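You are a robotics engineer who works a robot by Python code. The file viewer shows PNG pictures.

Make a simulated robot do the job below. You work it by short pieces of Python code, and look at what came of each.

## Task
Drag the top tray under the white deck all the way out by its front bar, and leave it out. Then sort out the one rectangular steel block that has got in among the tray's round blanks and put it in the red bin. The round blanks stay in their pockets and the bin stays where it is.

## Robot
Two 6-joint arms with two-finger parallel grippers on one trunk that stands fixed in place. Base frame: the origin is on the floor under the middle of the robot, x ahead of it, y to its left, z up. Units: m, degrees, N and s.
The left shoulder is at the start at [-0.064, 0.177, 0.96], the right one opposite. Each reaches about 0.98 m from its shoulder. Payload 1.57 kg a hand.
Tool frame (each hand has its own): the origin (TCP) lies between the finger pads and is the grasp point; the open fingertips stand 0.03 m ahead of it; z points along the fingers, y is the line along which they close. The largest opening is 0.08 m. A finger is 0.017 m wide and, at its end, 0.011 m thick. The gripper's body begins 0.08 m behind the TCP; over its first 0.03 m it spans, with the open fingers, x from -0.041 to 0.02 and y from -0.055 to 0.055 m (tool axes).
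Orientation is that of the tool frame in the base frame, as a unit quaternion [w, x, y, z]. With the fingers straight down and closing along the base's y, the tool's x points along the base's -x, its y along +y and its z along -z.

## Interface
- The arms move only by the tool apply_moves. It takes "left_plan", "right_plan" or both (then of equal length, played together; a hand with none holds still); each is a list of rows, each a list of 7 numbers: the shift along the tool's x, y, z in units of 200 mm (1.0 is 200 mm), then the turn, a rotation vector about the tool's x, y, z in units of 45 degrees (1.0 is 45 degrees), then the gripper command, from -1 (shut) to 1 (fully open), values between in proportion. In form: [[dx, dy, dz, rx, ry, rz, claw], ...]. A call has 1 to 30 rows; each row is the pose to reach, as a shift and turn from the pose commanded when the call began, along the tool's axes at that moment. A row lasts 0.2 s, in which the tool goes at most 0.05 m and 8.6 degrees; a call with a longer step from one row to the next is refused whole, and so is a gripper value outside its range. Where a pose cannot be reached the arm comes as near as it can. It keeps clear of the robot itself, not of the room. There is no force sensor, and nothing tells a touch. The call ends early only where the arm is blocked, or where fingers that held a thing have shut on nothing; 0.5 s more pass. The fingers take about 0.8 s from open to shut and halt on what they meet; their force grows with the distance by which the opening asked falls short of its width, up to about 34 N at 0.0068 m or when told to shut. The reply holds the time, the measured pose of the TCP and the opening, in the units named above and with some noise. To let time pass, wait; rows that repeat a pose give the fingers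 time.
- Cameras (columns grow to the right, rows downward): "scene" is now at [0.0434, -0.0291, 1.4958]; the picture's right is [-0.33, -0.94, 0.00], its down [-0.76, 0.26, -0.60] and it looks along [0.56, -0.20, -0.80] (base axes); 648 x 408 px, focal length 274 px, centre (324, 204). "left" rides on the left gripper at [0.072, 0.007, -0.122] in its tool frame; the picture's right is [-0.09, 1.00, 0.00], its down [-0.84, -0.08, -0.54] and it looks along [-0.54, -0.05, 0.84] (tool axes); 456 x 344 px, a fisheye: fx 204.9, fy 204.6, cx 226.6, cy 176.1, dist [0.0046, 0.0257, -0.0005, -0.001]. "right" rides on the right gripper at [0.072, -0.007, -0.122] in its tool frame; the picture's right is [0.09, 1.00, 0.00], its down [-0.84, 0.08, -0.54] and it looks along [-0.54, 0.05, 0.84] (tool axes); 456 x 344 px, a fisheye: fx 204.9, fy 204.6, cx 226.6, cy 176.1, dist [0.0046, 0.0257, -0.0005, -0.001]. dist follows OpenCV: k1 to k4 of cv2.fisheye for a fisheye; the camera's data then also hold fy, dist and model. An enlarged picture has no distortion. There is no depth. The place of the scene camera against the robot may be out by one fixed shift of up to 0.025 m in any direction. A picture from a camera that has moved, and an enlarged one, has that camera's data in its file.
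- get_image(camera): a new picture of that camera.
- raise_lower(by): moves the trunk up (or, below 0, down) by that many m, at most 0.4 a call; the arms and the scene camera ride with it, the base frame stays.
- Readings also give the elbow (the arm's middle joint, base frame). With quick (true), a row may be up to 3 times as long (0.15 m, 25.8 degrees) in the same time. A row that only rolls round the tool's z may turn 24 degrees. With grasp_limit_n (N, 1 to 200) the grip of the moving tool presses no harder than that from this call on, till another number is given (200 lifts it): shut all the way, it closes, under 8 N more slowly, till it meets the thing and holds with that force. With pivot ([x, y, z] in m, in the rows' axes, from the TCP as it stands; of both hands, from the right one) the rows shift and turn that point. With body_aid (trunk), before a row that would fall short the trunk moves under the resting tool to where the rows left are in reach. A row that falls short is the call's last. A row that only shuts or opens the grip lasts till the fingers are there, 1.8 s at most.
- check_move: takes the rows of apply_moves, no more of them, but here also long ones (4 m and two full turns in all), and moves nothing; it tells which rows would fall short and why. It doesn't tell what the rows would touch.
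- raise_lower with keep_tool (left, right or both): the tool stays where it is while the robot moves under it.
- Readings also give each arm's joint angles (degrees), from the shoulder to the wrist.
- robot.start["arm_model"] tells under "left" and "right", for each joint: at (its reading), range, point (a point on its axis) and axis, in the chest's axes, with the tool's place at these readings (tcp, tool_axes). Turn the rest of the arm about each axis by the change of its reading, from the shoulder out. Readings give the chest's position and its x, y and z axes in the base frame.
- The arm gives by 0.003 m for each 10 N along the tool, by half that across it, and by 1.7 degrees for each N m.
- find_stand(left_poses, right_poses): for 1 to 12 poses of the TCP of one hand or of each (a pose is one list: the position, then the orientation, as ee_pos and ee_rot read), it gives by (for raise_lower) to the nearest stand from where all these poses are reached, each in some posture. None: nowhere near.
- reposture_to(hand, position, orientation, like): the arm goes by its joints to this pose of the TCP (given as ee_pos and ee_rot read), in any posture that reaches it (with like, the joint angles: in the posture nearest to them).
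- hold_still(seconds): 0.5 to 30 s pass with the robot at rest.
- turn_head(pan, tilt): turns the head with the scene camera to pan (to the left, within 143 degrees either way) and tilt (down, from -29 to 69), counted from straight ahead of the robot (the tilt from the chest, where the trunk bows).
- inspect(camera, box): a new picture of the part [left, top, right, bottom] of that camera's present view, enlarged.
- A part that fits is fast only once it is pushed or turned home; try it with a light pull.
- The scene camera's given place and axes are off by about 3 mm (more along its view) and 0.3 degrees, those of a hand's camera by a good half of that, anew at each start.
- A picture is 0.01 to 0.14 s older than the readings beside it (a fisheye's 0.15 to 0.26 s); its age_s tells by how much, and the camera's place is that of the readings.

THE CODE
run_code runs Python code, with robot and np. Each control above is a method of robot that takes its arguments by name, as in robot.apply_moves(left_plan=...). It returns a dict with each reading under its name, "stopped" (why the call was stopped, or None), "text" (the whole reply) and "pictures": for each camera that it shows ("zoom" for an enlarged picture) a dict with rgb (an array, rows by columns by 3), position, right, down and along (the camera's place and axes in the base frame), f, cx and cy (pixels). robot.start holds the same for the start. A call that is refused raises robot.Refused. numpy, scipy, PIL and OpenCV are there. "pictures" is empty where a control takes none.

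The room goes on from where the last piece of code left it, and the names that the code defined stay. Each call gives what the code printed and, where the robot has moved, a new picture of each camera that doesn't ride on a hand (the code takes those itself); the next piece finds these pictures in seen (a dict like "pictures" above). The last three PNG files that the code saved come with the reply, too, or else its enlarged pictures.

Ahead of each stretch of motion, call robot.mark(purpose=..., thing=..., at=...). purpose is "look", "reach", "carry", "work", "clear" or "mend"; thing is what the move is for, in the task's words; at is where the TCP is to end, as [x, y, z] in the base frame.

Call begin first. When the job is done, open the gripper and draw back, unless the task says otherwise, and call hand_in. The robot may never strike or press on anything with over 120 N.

Request:
begin()

```text
The code runs in /workdir/runs/start0.
clock: 0.0
left_ee_pos: [0.5567, 0.2109, 1.1191]
left_ee_rot: [0.0, -0.001, 1.0, 0.0]
left_width: 0.0798
left_joint angles: [3.5, 37.5, 0.0, 50.1, 0.6, 80.6, -3.5]
left_elbow: [0.1868, 0.1885, 1.1962]
right_ee_pos: [0.4769, -0.2269, 1.092]
right_ee_rot: [0.0, -0.001, 1.0, 0.0]
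right_width: 0.0798
right_joint angles: [6.1, 13.5, 0.0, 71.3, 1.0, 80.7, -6.2]
right_elbow: [0.0677, -0.1846, 1.2774]
trunk travel left (down, up): [-0.245, 0.083]
chest position: [-0.0928, 0.0004, 0.9645]
chest axes: [[0.9866, -0.0002, -0.1631], [0.0002, 1.0, 0.0], [0.1631, 0.0, 0.9866]]
head pan, tilt: [-19.2, 53.4]
at 0 s; pictures: scene
```

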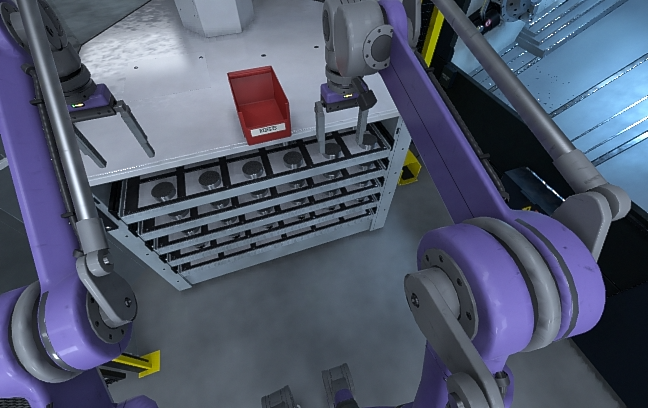

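```python
from PIL import Image
import json
print({k:v for k,v in robot.start.items() if k not in('pictures',)})
def save(p,name,s=1):
    im=Image.fromarray(p['rgb'])
    if s!=1: im=im.resize((im.width*s,im.height*s),Image.LANCZOS)
    im.save(name)
def meta(p): return {k:v for k,v in p.items() if k!='rgb'}
S0=robot.get_image(camera='scene')['pictures']['scene'];print(meta(S0))
Z0=robot.inspect(camera='scene',box=[80,50,430,300])['pictures']['zoom'];print(meta(Z0),Z0['rgb'].shape)
L0=robot.get_image(camera='left')['pictures']['left'];print(meta(L0))
R0=robot.get_image(camera='right')['pictures']['right'];print(meta(R0))
save(Z0,'z.png');save(L0,'l.png',2);save(R0,'r.png',2)
```

```text
{'stopped': None, 'text': 'clock: 0.0\nleft_ee_pos: [0.5567, 0.2109, 1.1191]\nleft_ee_rot: [0.0, -0.001, 1.0, 0.0]\nleft_width: 0.0798\nleft_joint angles: [3.5, 37.5, 0.0, 50.1, 0.6, 80.6, -3.5]\nleft_elbow: [0.1868, 0.1885, 1.1962]\nright_ee_pos: [0.4769, -0.2269, 1.092]\nright_ee_rot: [0.0, -0.001, 1.0, 0.0]\nright_width: 0.0798\nright_joint angles: [6.1, 13.5, 0.0, 71.3, 1.0, 80.7, -6.2]\nright_elbow: [0.0677, -0.1846, 1.2774]\ntrunk travel left (down, up): [-0.245, 0.083]\nchest position: [-0.0928, 0.0004, 0.9645]\nchest axes: [[0.9866, -0.0002, -0.1631], [0.0002, 1.0, 0.0], [0.1631, 0.0, 0.9866]]\nhead pan, tilt: [-19.2, 53.4]', 'clock': 0.0, 'left_ee_pos': [0.5567, 0.2109, 1.1191], 'left_ee_rot': [0.0, -0.001, 1.0, 0.0], 'left_width': 0.0798, 'left_joint angles': [3.5, 37.5, 0.0, 50.1, 0.6, 80.6, -3.5], 'left_elbow': [0.1868, 0.1885, 1.1962], 'right_ee_pos': [0.4769, -0.2269, 1.092], 'right_ee_rot': [0.0, -0.001, 1.0, 0.0], 'right_width': 0.0798, 'right_joint angles': [6.1, 13.5, 0.0, 71.3, 1.0, 80.7, -6.2], 'right_elbow': [0.0677, -0.1846, 1.2774], 'trunk travel left (down, up)':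 [-0.245, 0.083], 'chest position': [-0.0928, 0.0004, 0.9645], 'chest axes': [[0.9866, -0.0002, -0.1631], [0.0002, 1.0, 0.0], [0.1631, 0.0, 0.9866]], 'head pan, tilt': [-19.2, 53.4], 'arm_model': {'left': {'at': [3.48, 37.53, 0.0, 50.14, 0.58, 80.63, -3.54], 'range': [[-129.0, 129.0], [-52.0, 84.0], [0.0, 0.0], [28.0, 167.0], [-164.0, 164.0], [-115.0, 115.0], [-172.0, 172.0]], 'point': [[0.03, 0.1766, -0.1619], [0.03, 0.1766, 0.0], [0.0926, 0.1804, 0.0817], [0.2387, 0.1893, 0.2722], [0.4814, 0.204, 0.4752], [0.5812, 0.2101, 0.4752], [0.5918, 0.2101, 0.4111]], 'axis': [[0.0, 0.0, 1.0], [0.0, 0.0, 0.0], [0.0, 0.0, 0.0], [0.0, 0.0, 0.0], [-0.9982, -0.0608, 0.0], [-0.0608, 0.9981, -0.01], [-0.1632, 0.0, 0.9866]], 'slides': [False, False, False, False, False, False, False], 'tcp': [0.6171, 0.2101, 0.2582], 'tool_axes': [[-0.9866, 0.0002, -0.1632], [0.0002, 1.0, 0.0], [0.1632, 0.0, -0.9866]]}, 'right': {'at': [6.08, 13.51, 0.0, 71.28, 1.01, 80.65, -6.15], 'range': [[-129.0, 129.0], [-52.0, 84.0], [0.0, 0.0], [28.0, 167.0], [-164.0, 164.0], [-115.0, 115.0], [-172.0, 172.0]], 'point': [[0.03, -0.1766, -0.1619], [0.03, -0.1766, 0.0], [0.0539, -0.1791, 0.1001], [0.1097, -0.185, 0.3337], [0.4081, -0.2168, 0.4354], [0.5075, -0.2274, 0.4354], [0.5181, -0.2274, 0.3713]], 'axis': [[0.0, 0.0, -1.0], [0.0, 0.0, 0.0], [0.0, 0.0, 0.0], [0.0, 0.0, 0.0], [0.9944, -0.1059, 0.0], [0.1059, 0.9942, 0.0176], [0.1633, 0.0001, -0.9866]], 'slides': [False, False, False, False, False, False, False], 'tcp': [0.5434, -0.2274, 0.2184], 'tool_axes': [[-0.9866, 0.0002, -0.1633], [0.0001, 1.0, 0.0001], [0.1633, 0.0001, -0.9866]]}}}
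{'position': array([ 0.0434, -0.0291,  1.4958]), 'right': array([-0.329 , -0.9443,  0.    ]), 'down': array([-0.7578,  0.264 , -0.5967]), 'along': array([ 0.5635, -0.1963, -0.8025]), 'f': 274.5, 'cx': 324.0, 'cy': 204.0, 'age_s': 0.044}
{'position': array([ 0.0434, -0.0291,  1.4958]), 'right': array([-0.329 , -0.9443,  0.    ]), 'down': array([-0.7578,  0.264 , -0.5967]), 'along': array([ 0.5635, -0.1963, -0.8025]), 'f': 447.9, 'cx': 436.6, 'cy': 251.3, 'age_s': 0.044} (408, 648, 3)
{'position': array([0.485 , 0.2166, 1.2407]), 'right': array([ 9.160e-02,  9.958e-01, -3.000e-04]), 'down': array([ 0.8376, -0.0769,  0.5409]), 'along': array([ 0.5385, -0.0497, -0.8411]), 'f': 204.9, 'cx': 226.6, 'cy': 176.1, 'fy': 204.6, 'dist': array([ 0.0046,  0.0257, -0.0005, -0.001 ]), 'model': 'fisheye', 'age_s': 0.23}
{'position': array([ 0.4048, -0.2344,  1.2128]), 'right': array([-9.250e-02,  9.957e-01,  5.000e-04]), 'down': array([0.8357, 0.0774, 0.5437]), 'along': array([ 0.5413,  0.0508, -0.8393]), 'f': 204.9, 'cx': 226.6, 'cy': 176.1, 'fy': 204.6, 'dist': array([ 0.0046,  0.0257, -0.0005, -0.001 ]), 'model': 'fisheye', 'age_s': 0.179}
at 0 s; pictures: z.png, l.png, r.png
```

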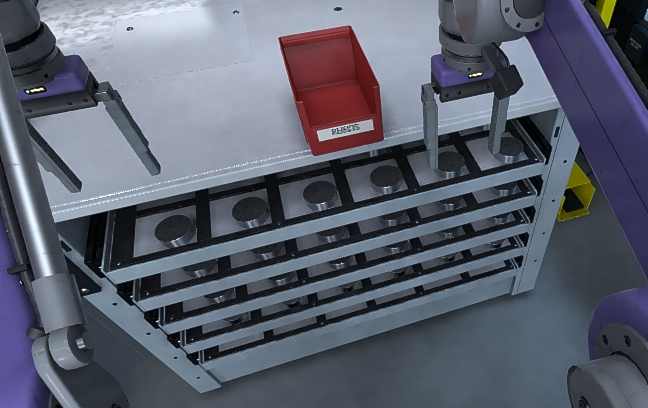

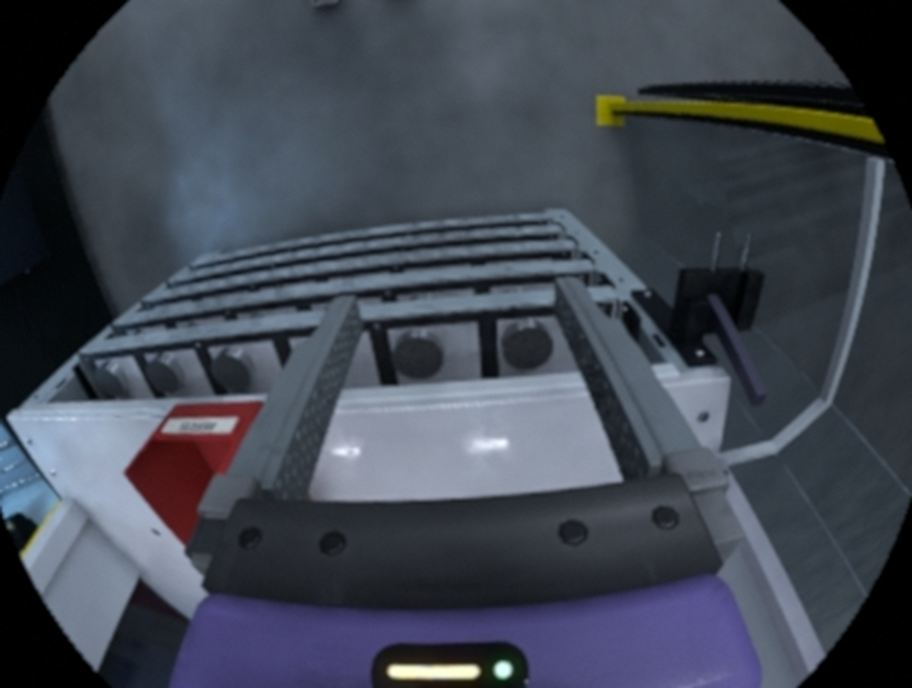

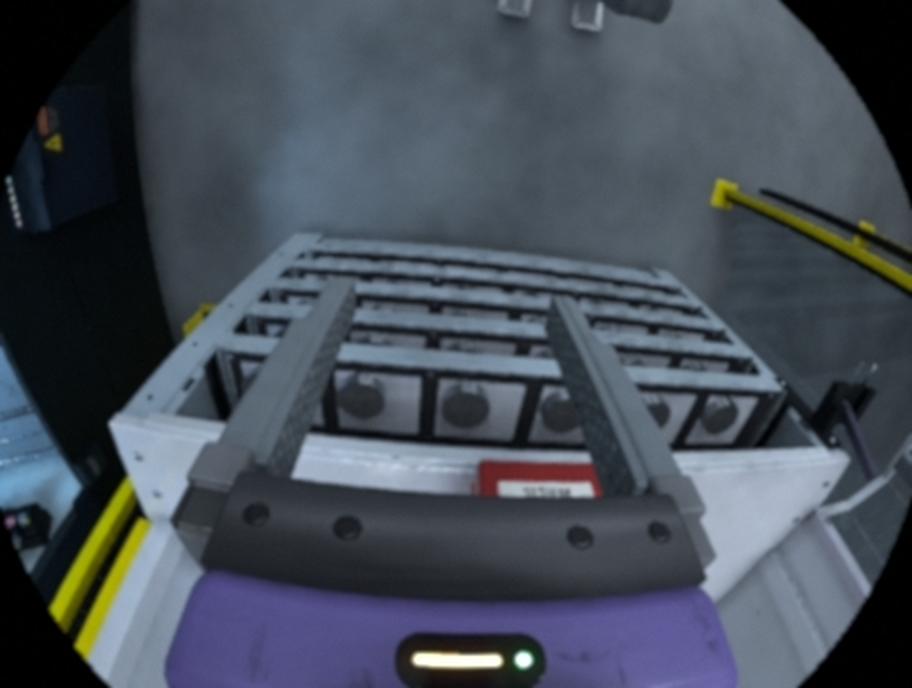

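```python
Z1=robot.inspect(camera='scene',box=[90,160,220,260])['pictures']['zoom']
Z2=robot.inspect(camera='scene',box=[300,100,430,200])['pictures']['zoom']
Z3=robot.inspect(camera='scene',box=[190,120,320,220])['pictures']['zoom']
save(Z1,'z1.png',2);save(Z2,'z2.png',2);save(Z3,'z3.png',2)
for z in (Z1,Z2,Z3): print(meta(z),z['rgb'].shape)
```

```text
{'position': array([ 0.0434, -0.0291,  1.4958]), 'right': array([-0.329 , -0.9443,  0.    ]), 'down': array([-0.7578,  0.264 , -0.5967]), 'along': array([ 0.5635, -0.1963, -0.8025]), 'f': 1119.8, 'cx': 1013.5, 'cy': 179.5, 'age_s': 0.044} (408, 648, 3)
{'position': array([ 0.0434, -0.0291,  1.4958]), 'right': array([-0.329 , -0.9443,  0.    ]), 'down': array([-0.7578,  0.264 , -0.5967]), 'along': array([ 0.5635, -0.1963, -0.8025]), 'f': 1119.8, 'cx': 156.7, 'cy': 424.3, 'age_s': 0.044} (408, 648, 3)
{'position': array([ 0.0434, -0.0291,  1.4958]), 'right': array([-0.329 , -0.9443,  0.    ]), 'down': array([-0.7578,  0.264 , -0.5967]), 'along': array([ 0.5635, -0.1963, -0.8025]), 'f': 1119.8, 'cx': 605.5, 'cy': 342.7, 'age_s': 0.044} (408, 648, 3)
at 0 s; pictures: z1.png, z2.png, z3.png
```

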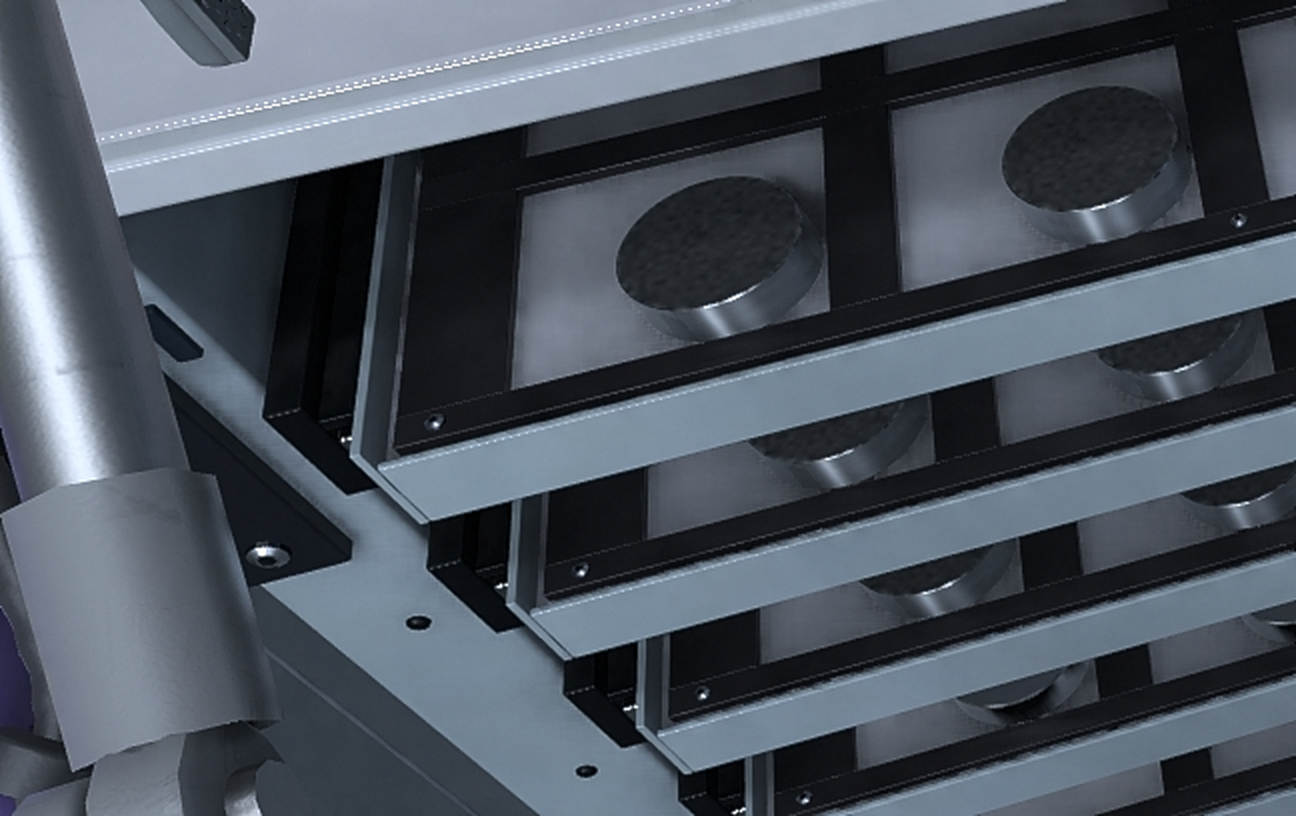

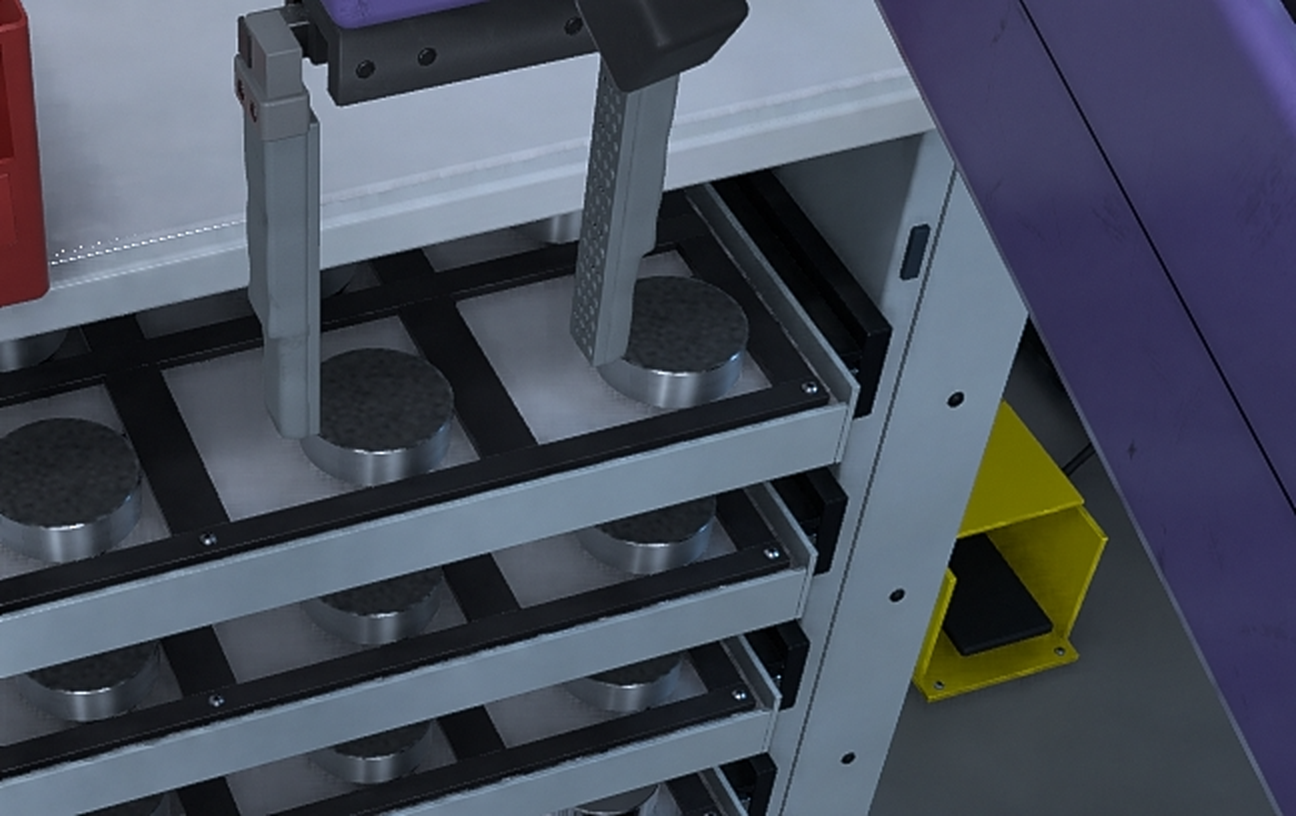

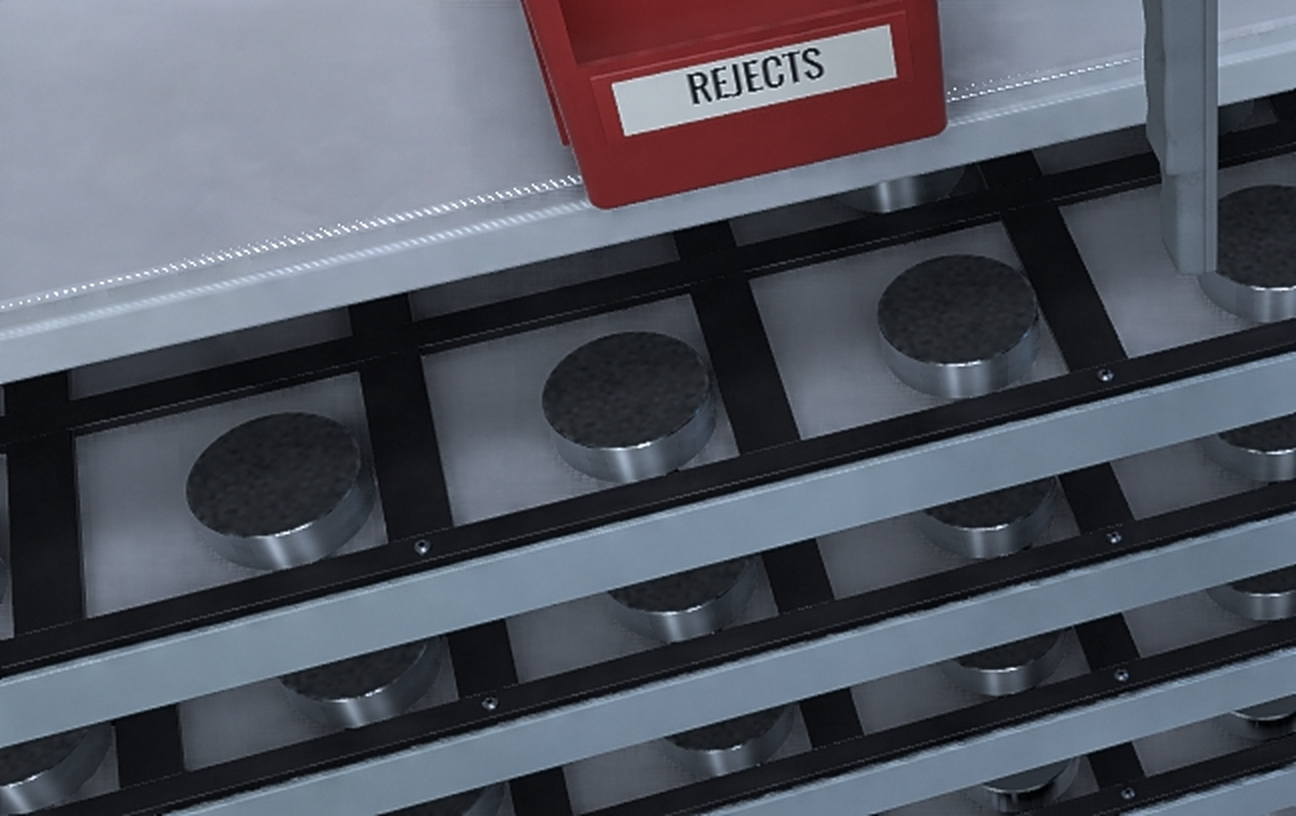

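```python
ZL1=robot.inspect(camera='left',box=[170,110,330,220])['pictures']['zoom']
ZR1=robot.inspect(camera='right',box=[150,140,310,250])['pictures']['zoom']
ZL2=robot.inspect(camera='left',box=[20,130,180,260])['pictures']['zoom']
save(ZL1,'z1.png',3);save(ZR1,'z2.png',3);save(ZL2,'z3.png',3)
for z in (ZL1,ZR1,ZL2): print(meta(z),z['rgb'].shape)
```

```text
{'position': array([0.485 , 0.2166, 1.2407]), 'right': array([ 9.160e-02,  9.958e-01, -3.000e-04]), 'down': array([ 0.8376, -0.0769,  0.5409]), 'along': array([ 0.5385, -0.0497, -0.8411]), 'f': 527.1, 'cx': 154.6, 'cy': 261.7, 'age_s': 0.23} (456, 456, 3)
{'position': array([ 0.4048, -0.2344,  1.2128]), 'right': array([-9.250e-02,  9.957e-01,  5.000e-04]), 'down': array([0.8357, 0.0774, 0.5437]), 'along': array([ 0.5413,  0.0508, -0.8393]), 'f': 529.7, 'cx': 217.0, 'cy': 171.9, 'age_s': 0.179} (456, 456, 3)
{'position': array([0.485 , 0.2166, 1.2407]), 'right': array([ 9.160e-02,  9.958e-01, -3.000e-04]), 'down': array([ 0.8376, -0.0769,  0.5409]), 'along': array([ 0.5385, -0.0497, -0.8411]), 'f': 327.9, 'cx': 531.9, 'cy': 175.8, 'age_s': 0.23} (456, 456, 3)
at 0 s; pictures: z1.png, z2.png, z3.png
```

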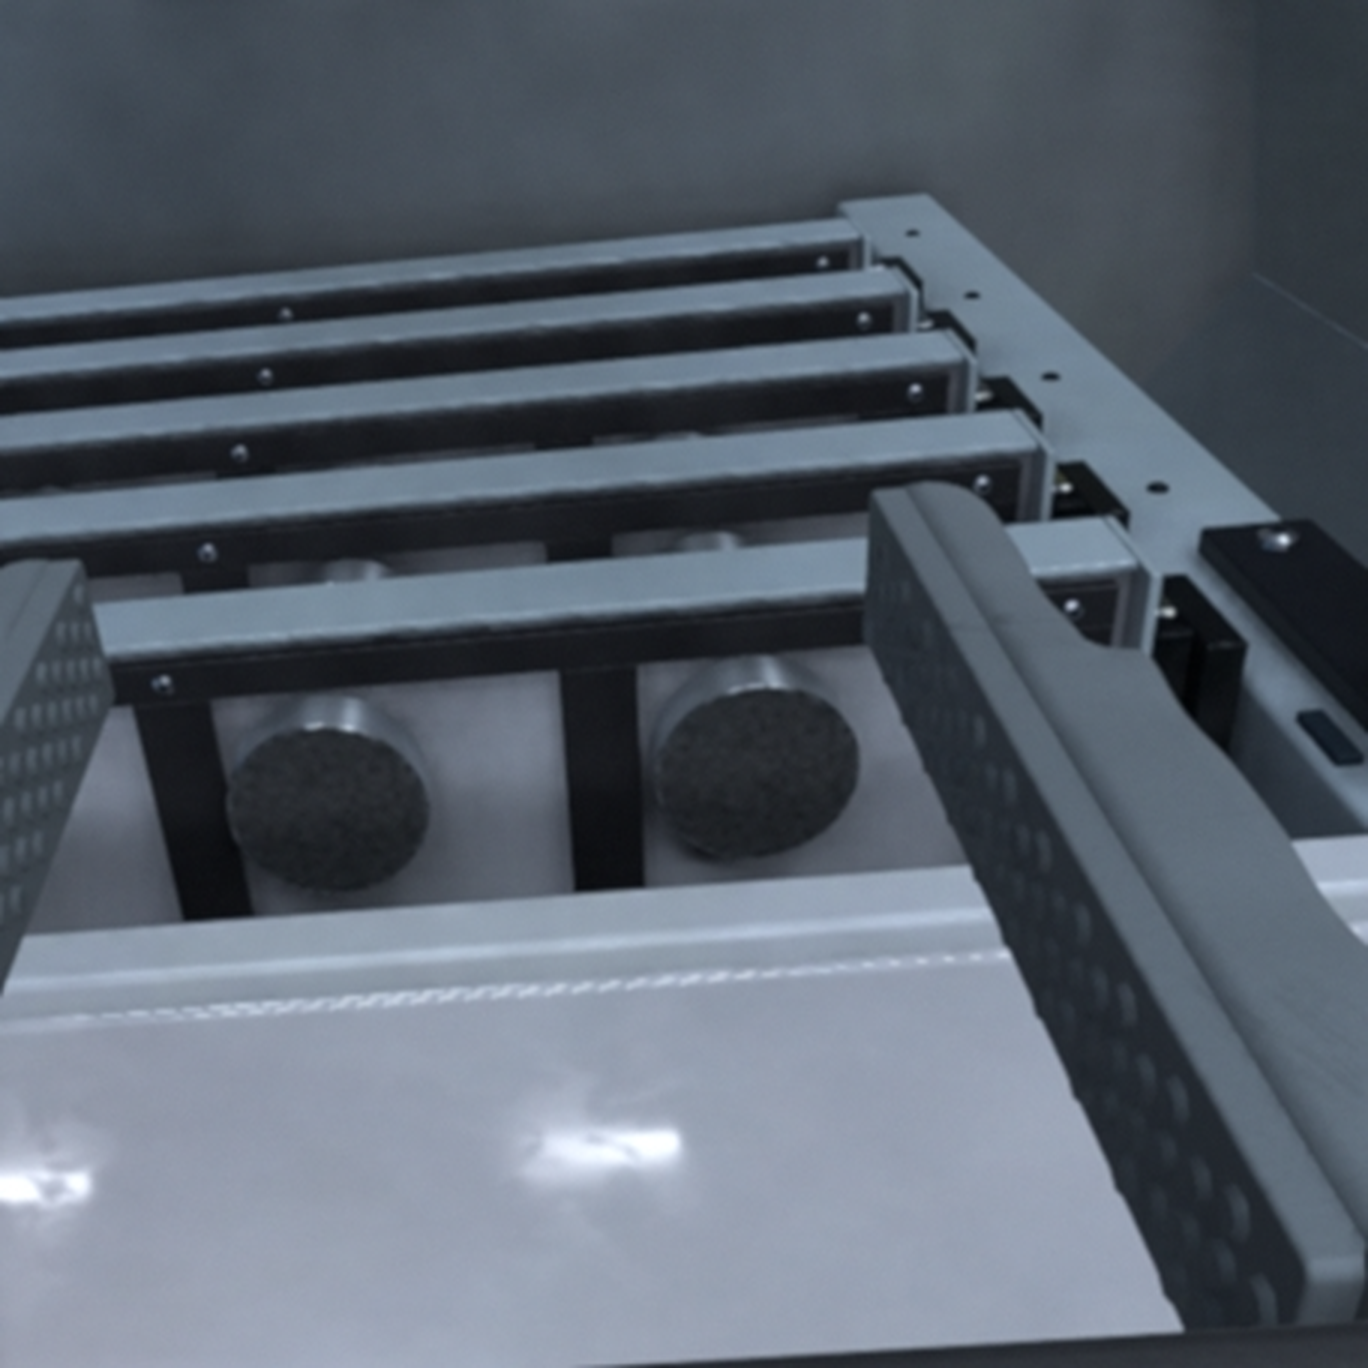

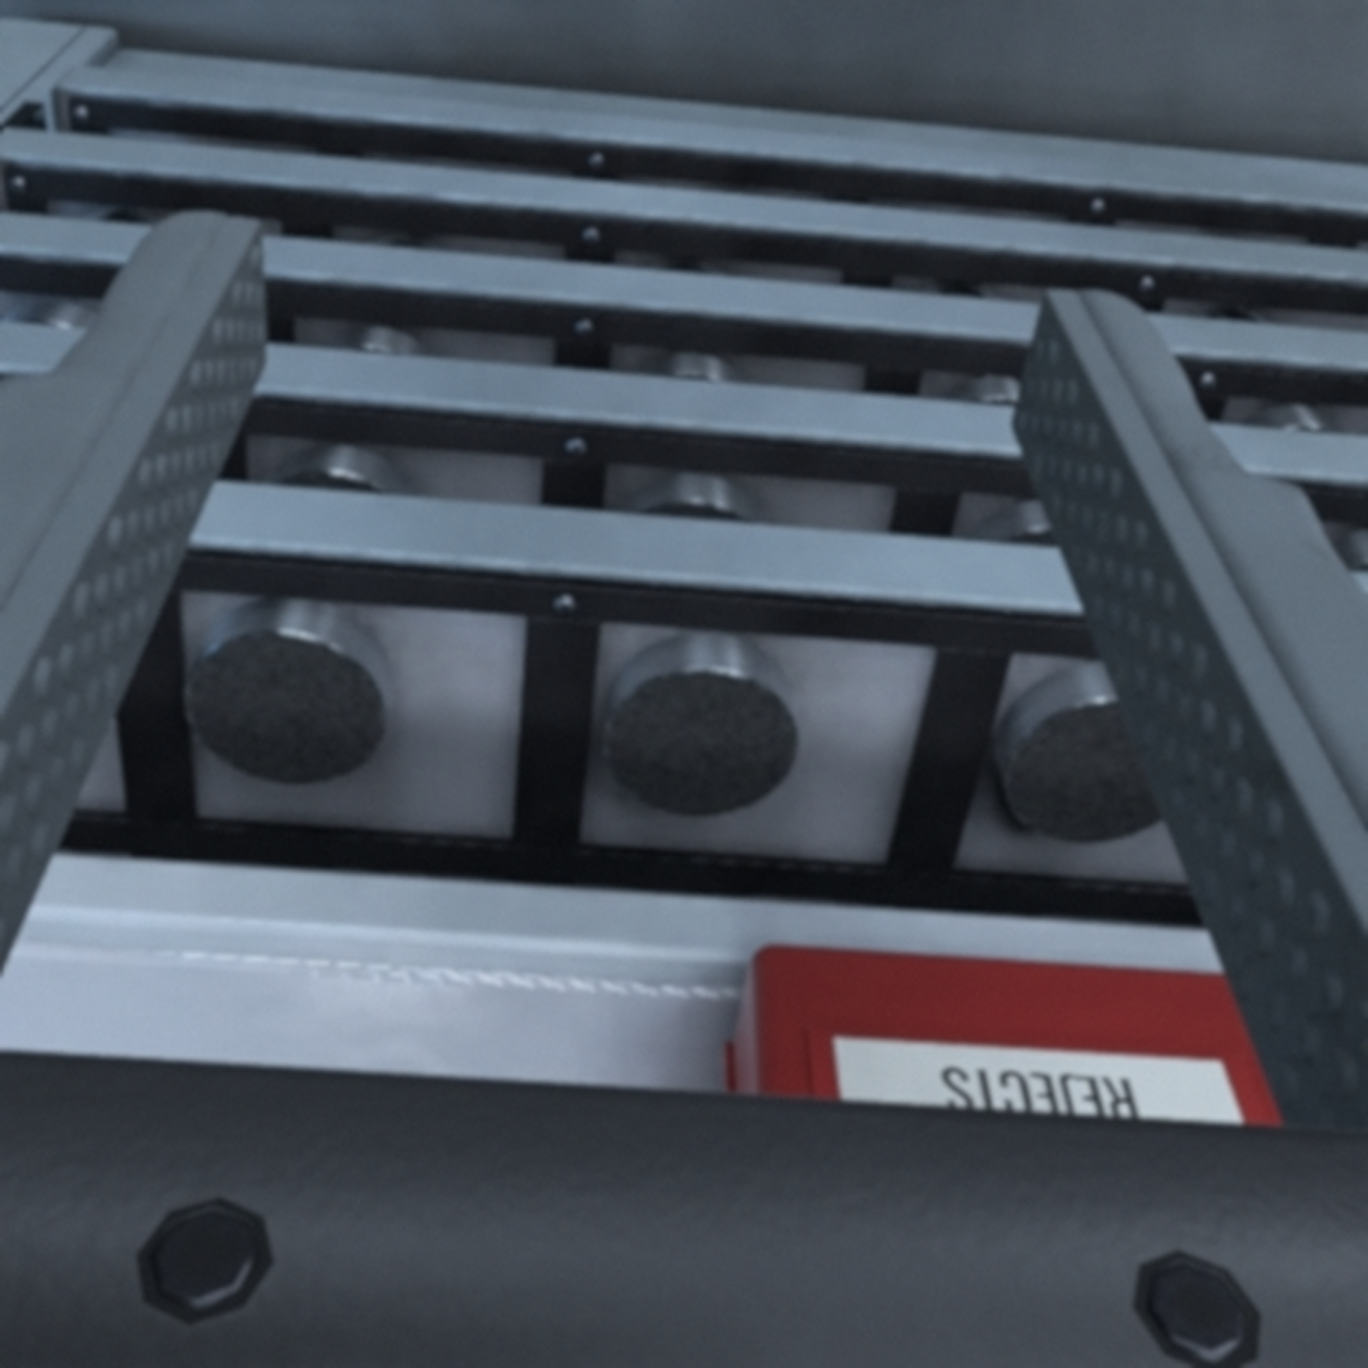

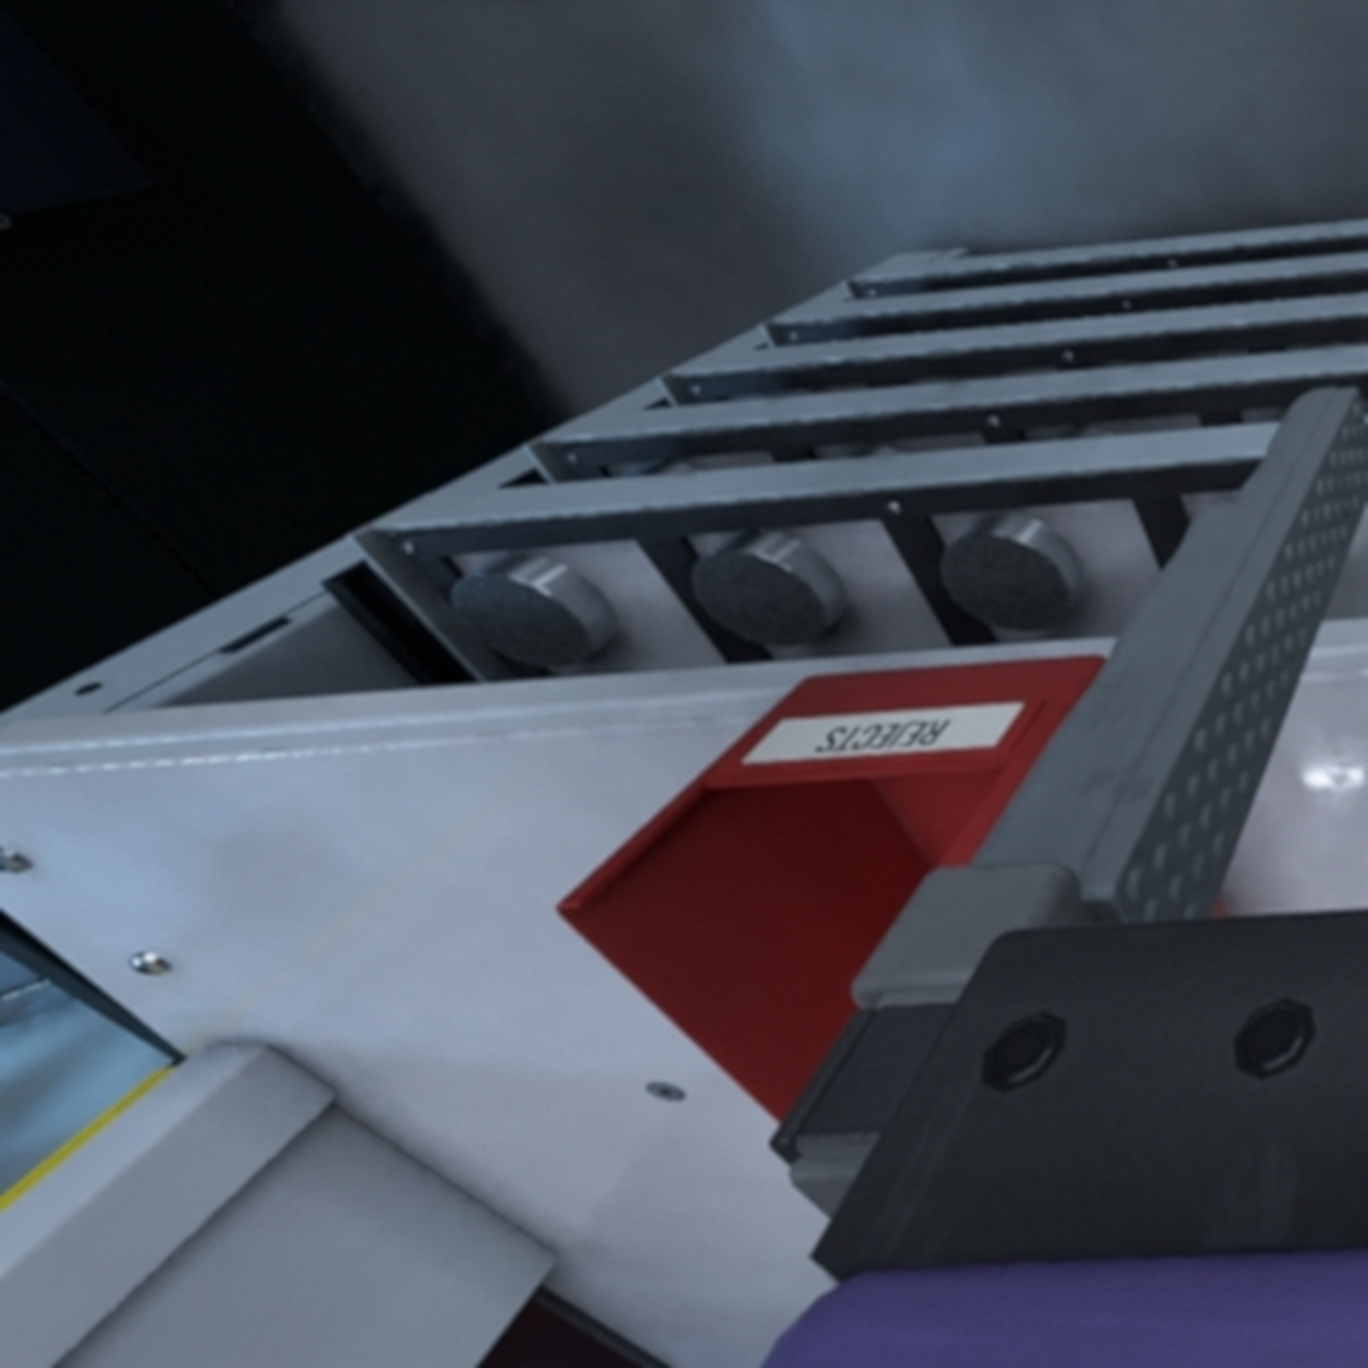

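```python
import cv2
from scipy.optimize import least_squares
from scipy.spatial.transform import Rotation as Rot
def ray(p,u,v,s=1):
    u=(u+0.5)/s-0.5; v=(v+0.5)/s-0.5
    if p.get('model')=='fisheye':
        K=np.array([[p['f'],0,p['cx']],[0,p['fy'],p['cy']],[0,0,1]])
        x,y=cv2.fisheye.undistortPoints(np.array([[[u,v]]],float),K,np.array(p['dist']))[0,0]
    else:
        x=(u-p['cx'])/p['f'];y=(v-p['cy'])/p['f']
    d=x*np.array(p['right'])+y*np.array(p['down'])+np.array(p['along'])
    return np.array(p['position'],float),d/np.linalg.norm(d)
def tri(rays):
    A=np.zeros((3,3));b=np.zeros(3)
    for o,d in rays:
        M=np.eye(3)-np.outer(d,d);A+=M;b+=M@o
    X=np.linalg.solve(A,b)
    return X,[np.linalg.norm(np.cross(X-o,d)) for o,d in rays]
np.set_printoptions(precision=4,suppress=True)
obs={
's1':[(Z1,435,421,2,1),(ZL1,1073,607,3,0)],
's2':[(Z1,1239,220,2,1),(Z3,422,546,2,1),(ZL1,163,685,3,0)],
's3':[(Z3,1105,375,2,1),(Z2,208,540,2,1),(ZR1,565,603,3,0),(ZL2,895,508,3,0)],
's4':[(Z2,810,388,2,1),(ZL2,409,548,3,0)],
't2s1':[(Z1,581,570,2,1),(ZL1,982,484,3,0)],
't2s2':[(Z3,490,703,2,1),(ZL1,207,552,3,0)],
't2s3':[(Z3,1114,537,2,1),(ZR1,575,446,3,0),(ZL2,993,422,3,0)],
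't3s3':[(Z3,1121,675,2,1),(ZR1,584,327,3,0),(ZL2,1068,356,3,0)],
't3s2':[(ZL1,239,453,3,0),(ZR1,1207,380,3,0)],
't4s2':[(ZL1,265,376,3,0),(ZR1,1147,283,3,0)],
'lTL':[(Z3,612,85,2,1),(ZL2,994,746,3,0)],
'lTR':[(Z3,890,26,2,1),(ZL2,743,765,3,0)],
'lBR':[(Z3,897,77,2,1),(ZL2,783,720,3,0),(ZR1,833,1037,3,0)],
'lBL':[(Z3,624,136,2,1),(ZL2,1024,703,3,0),(ZR1,1222,1061,3,0)],
}
def rays_of(o,sh): 
    out=[]
    for p,u,v,s,sc in o:
        a,d=ray(p,u,v,s); out.append((a+sh*sc,d))
    return out
def res(sh):
    r=[]
    for k,o in obs.items():
        rs=rays_of(o,sh);X,e=tri(rs)
        for a,d in rs: r+=list(np.cross(X-a,d)/np.linalg.norm(X-a))
    return np.array(r)
sol=least_squares(res,np.zeros(3));SH=sol.x;print(SH)
for k,o in obs.items():
    X,e=tri(rays_of(o,SH));X0,e0=tri(rays_of(o,SH*0))
    h=[x for x in o if not x[4]]
    print(k,X,np.array(e),'| noshift',X0,np.array(e0).max(),'| hands',tri(rays_of(h,SH)) if len(h)>1 else '')
```

```text
[-0.0058 -0.008  -0.0059]
s1 [0.7535 0.408  0.735 ] [0.0003 0.0003] | noshift [0.7356 0.3983 0.7668] 0.0022231475243506536 | hands 
s2 [0.7548 0.0811 0.7347] [0.0003 0.0003 0.0003] | noshift [0.7432 0.0867 0.7584] 0.0007927139357085105 | hands 
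s3 [ 0.7556 -0.2344  0.734 ] [0.0006 0.0003 0.0008 0.0004] | noshift [ 0.7542 -0.2282  0.7425] 0.007543110809064449 | hands (array([ 0.7555, -0.2342,  0.7338]), [np.float64(0.0005651840114332117), np.float64(0.0005651840114330545)])
s4 [ 0.7563 -0.5482  0.7344] [0.0001 0.0001] | noshift [ 0.7525 -0.5337  0.7466] 0.002838882533372511 | hands 
t2s1 [0.7551 0.4091 0.6159] [0.0002 0.0002] | noshift [0.74   0.4012 0.6484] 0.002577969946084723 | hands 
t2s2 [0.7546 0.0814 0.6185] [0.0004 0.0004] | noshift [0.7435 0.0868 0.6445] 8.444587326698861e-05 | hands 
t2s3 [ 0.7557 -0.2349  0.6179] [0.0003 0.0005 0.0005] | noshift [ 0.7544 -0.2303  0.6254] 0.00644612236369468 | hands (array([ 0.7558, -0.2351,  0.6177]), [np.float64(0.00045631468779024087), np.float64(0.0004563146877901835)])
t3s3 [ 0.7556 -0.2349  0.5009] [0.0006 0.0004 0.0003] | noshift [ 0.7541 -0.2302  0.5099] 0.006414095432733775 | hands (array([ 0.7557, -0.2352,  0.5007]), [np.float64(9.333950453050118e-05), np.float64(9.333950453035214e-05)])
t3s2 [0.7556 0.0804 0.5011] [0.0003 0.0003] | noshift [0.7556 0.0804 0.5011] 0.000321928999984456 | hands (array([0.7556, 0.0804, 0.5011]), [np.float64(0.000321928999984413), np.float64(0.000321928999984456)])
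t4s2 [0.7556 0.0807 0.3843] [0.0003 0.0003] | noshift [0.7556 0.0807 0.3843] 0.0003403993471737539 | hands (array([0.7556, 0.0807, 0.3843]), [np.float64(0.0003403993471737539), np.float64(0.00034039934717374924)])
lTL [ 0.747  -0.0491  0.9572] [0.0003 0.0003] | noshift [ 0.7391 -0.0401  0.9698] 0.002617933873637386 | hands 
lTR [ 0.7481 -0.1552  0.9567] [0.0006 0.0006] | noshift [ 0.7421 -0.1449  0.9676] 0.002575517476993761 | hands 
lBR [ 0.746  -0.1544  0.9333] [0.0006 0.0004 0.0009] | noshift [ 0.7465 -0.1508  0.9367] 0.007137952121931973 | hands (array([ 0.7459, -0.1542,  0.9332]), [np.float64(0.0006074384337028677), np.float64(0.0006074384337027035)])
lBL [ 0.7458 -0.0483  0.9336] [0.0004 0.0004 0.0008] | noshift [ 0.7465 -0.045   0.9368] 0.007323792758776827 | hands (array([ 0.7457, -0.0483,  0.9334]), [np.float64(0.000605589244314707), np.float64(0.0006055892443145089)])
at 0 s; pictures: none, as the robot has not moved
```

```python
Z4=robot.inspect(camera='scene',box=[110,190,160,230])['pictures']['zoom']
Z5=robot.inspect(camera='scene',box=[355,125,405,165])['pictures']['zoom']
ZL3=robot.inspect(camera='left',box=[280,130,330,180])['pictures']['zoom']
save(Z4,'z1.png',2);save(Z5,'z2.png',2);save(ZL3,'z3.png',2)
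for z in (Z4,Z5,ZL3): print(meta(z),z['rgb'].shape)
```

```text
{'position': array([ 0.0434, -0.0291,  1.4958]), 'right': array([-0.329 , -0.9443,  0.    ]), 'down': array([-0.7578,  0.264 , -0.5967]), 'along': array([ 0.5635, -0.1963, -0.8025]), 'f': 2799.6, 'cx': 2251.8, 'cy': 142.8, 'age_s': 0.044} (408, 648, 3)
{'position': array([ 0.0434, -0.0291,  1.4958]), 'right': array([-0.329 , -0.9443,  0.    ]), 'down': array([-0.7578,  0.264 , -0.5967]), 'along': array([ 0.5635, -0.1963, -0.8025]), 'f': 2799.6, 'cx': -247.2, 'cy': 805.8, 'age_s': 0.044} (408, 648, 3)
{'position': array([0.485 , 0.2166, 1.2407]), 'right': array([ 0.0916,  0.9958, -0.0003]), 'down': array([ 0.8376, -0.0769,  0.5409]), 'along': array([ 0.5385, -0.0497, -0.8411]), 'f': 1549.6, 'cx': -412.8, 'cy': 405.8, 'age_s': 0.23} (456, 456, 3)
at 0 s; pictures: z1.png, z2.png, z3.png
```

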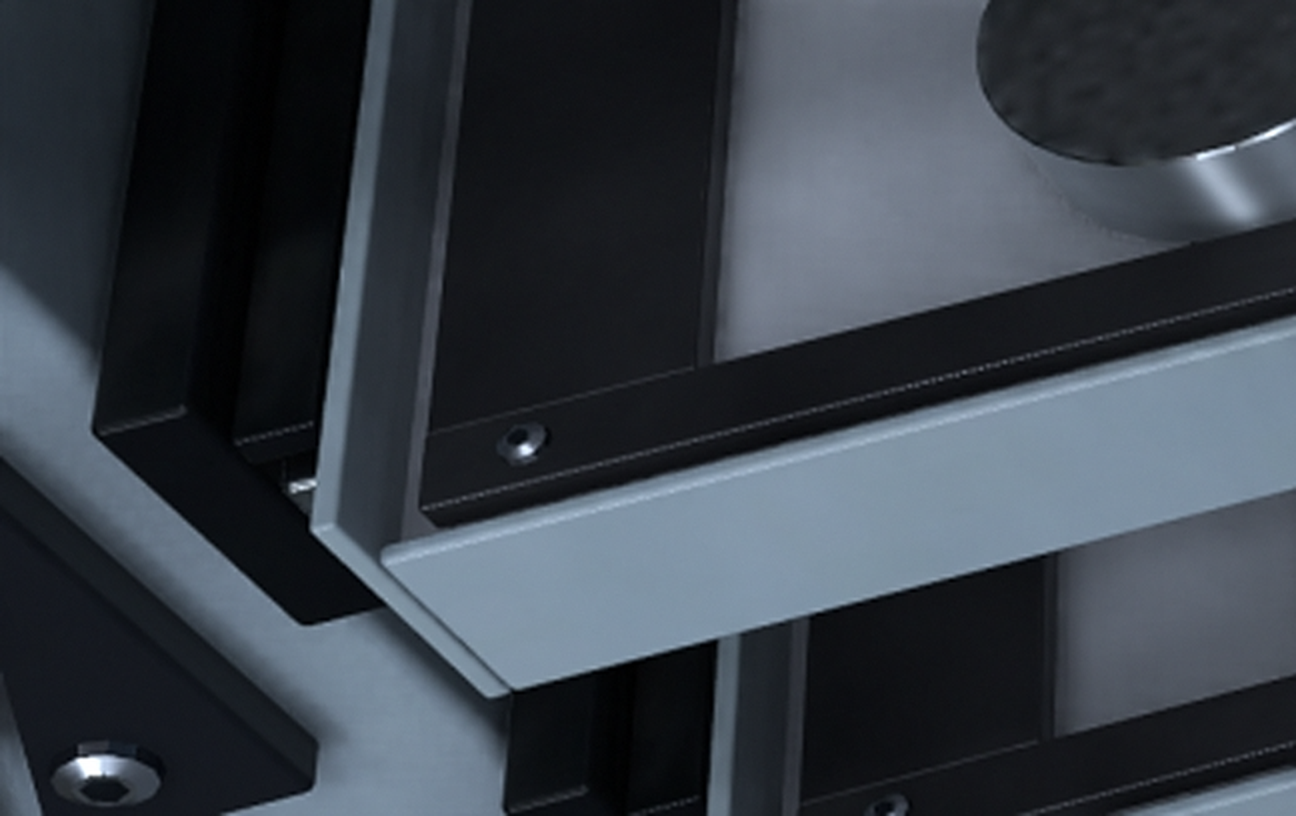

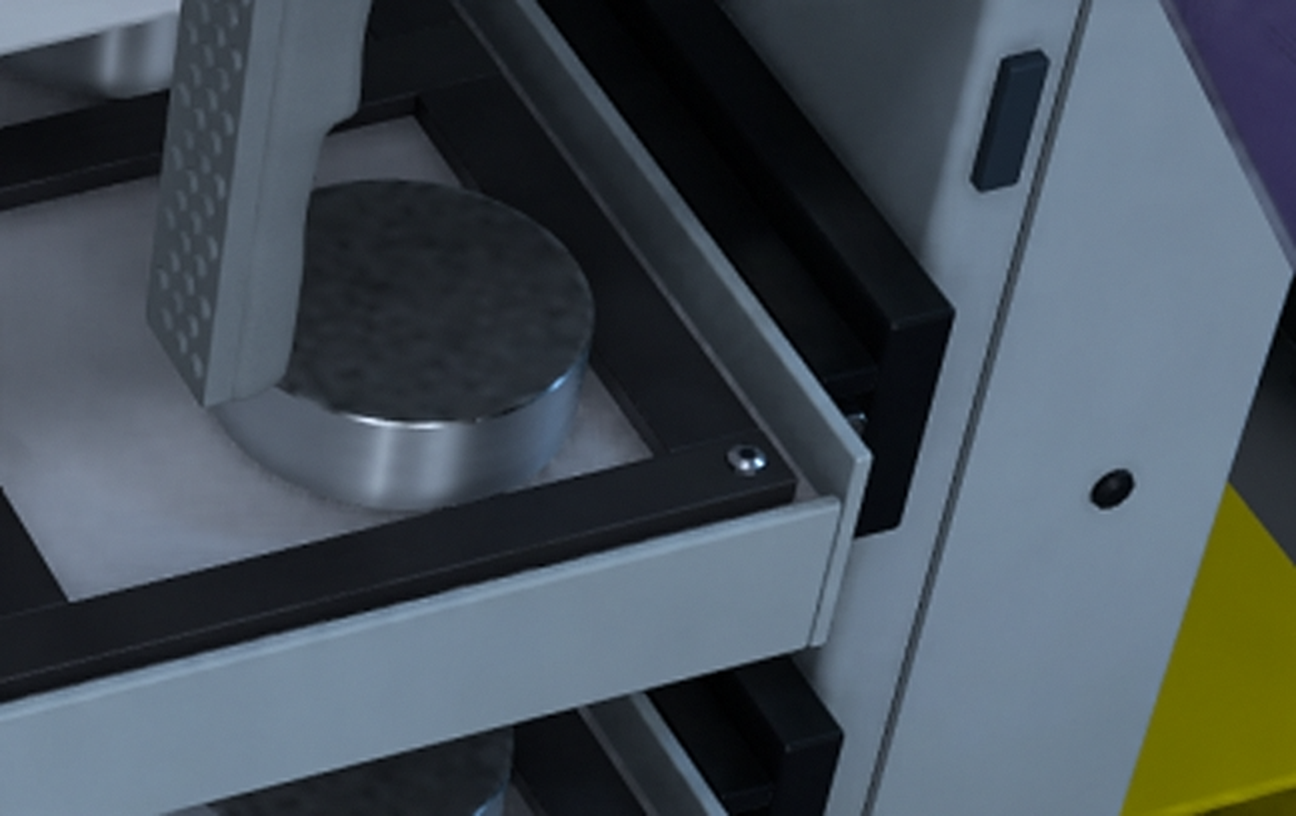

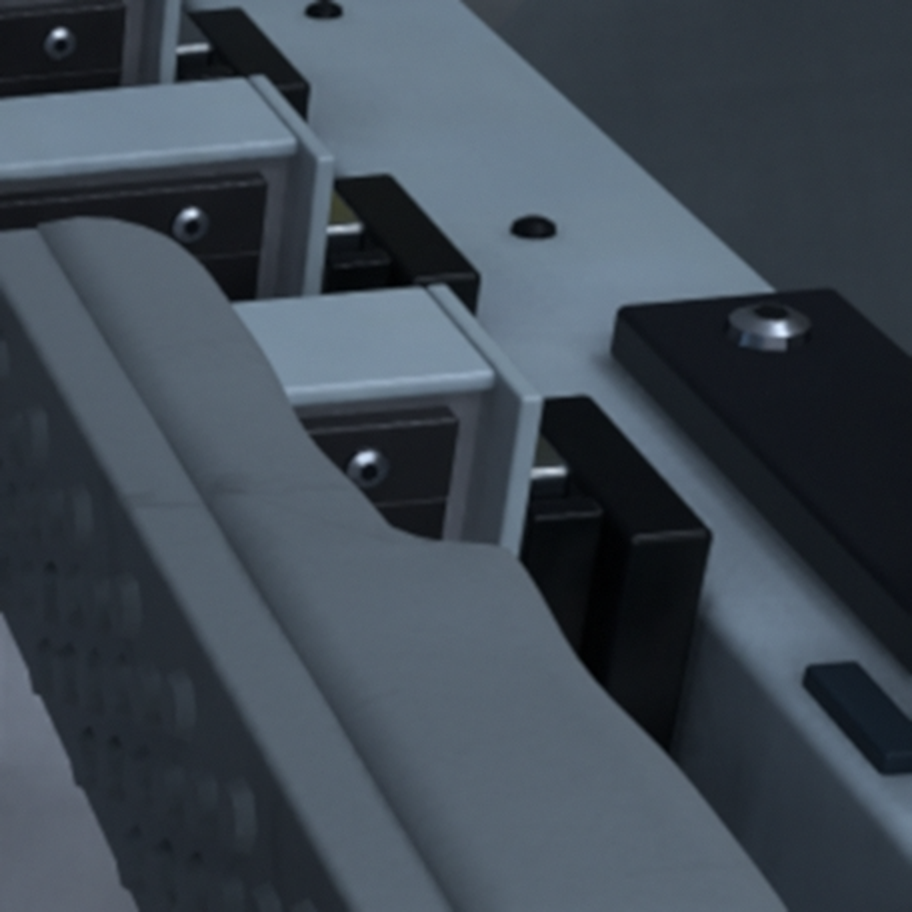

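```python
ZR2=robot.inspect(camera='right',box=[95,150,145,200])['pictures']['zoom']
ZR3=robot.inspect(camera='right',box=[355,170,405,220])['pictures']['zoom']
ZL4=robot.inspect(camera='left',box=[25,155,75,205])['pictures']['zoom']
save(ZR2,'z1.png',2);save(ZR3,'z2.png',2);save(ZL4,'z3.png',2)
```

```text
at 0 s; pictures: z1.png, z2.png, z3.png
```

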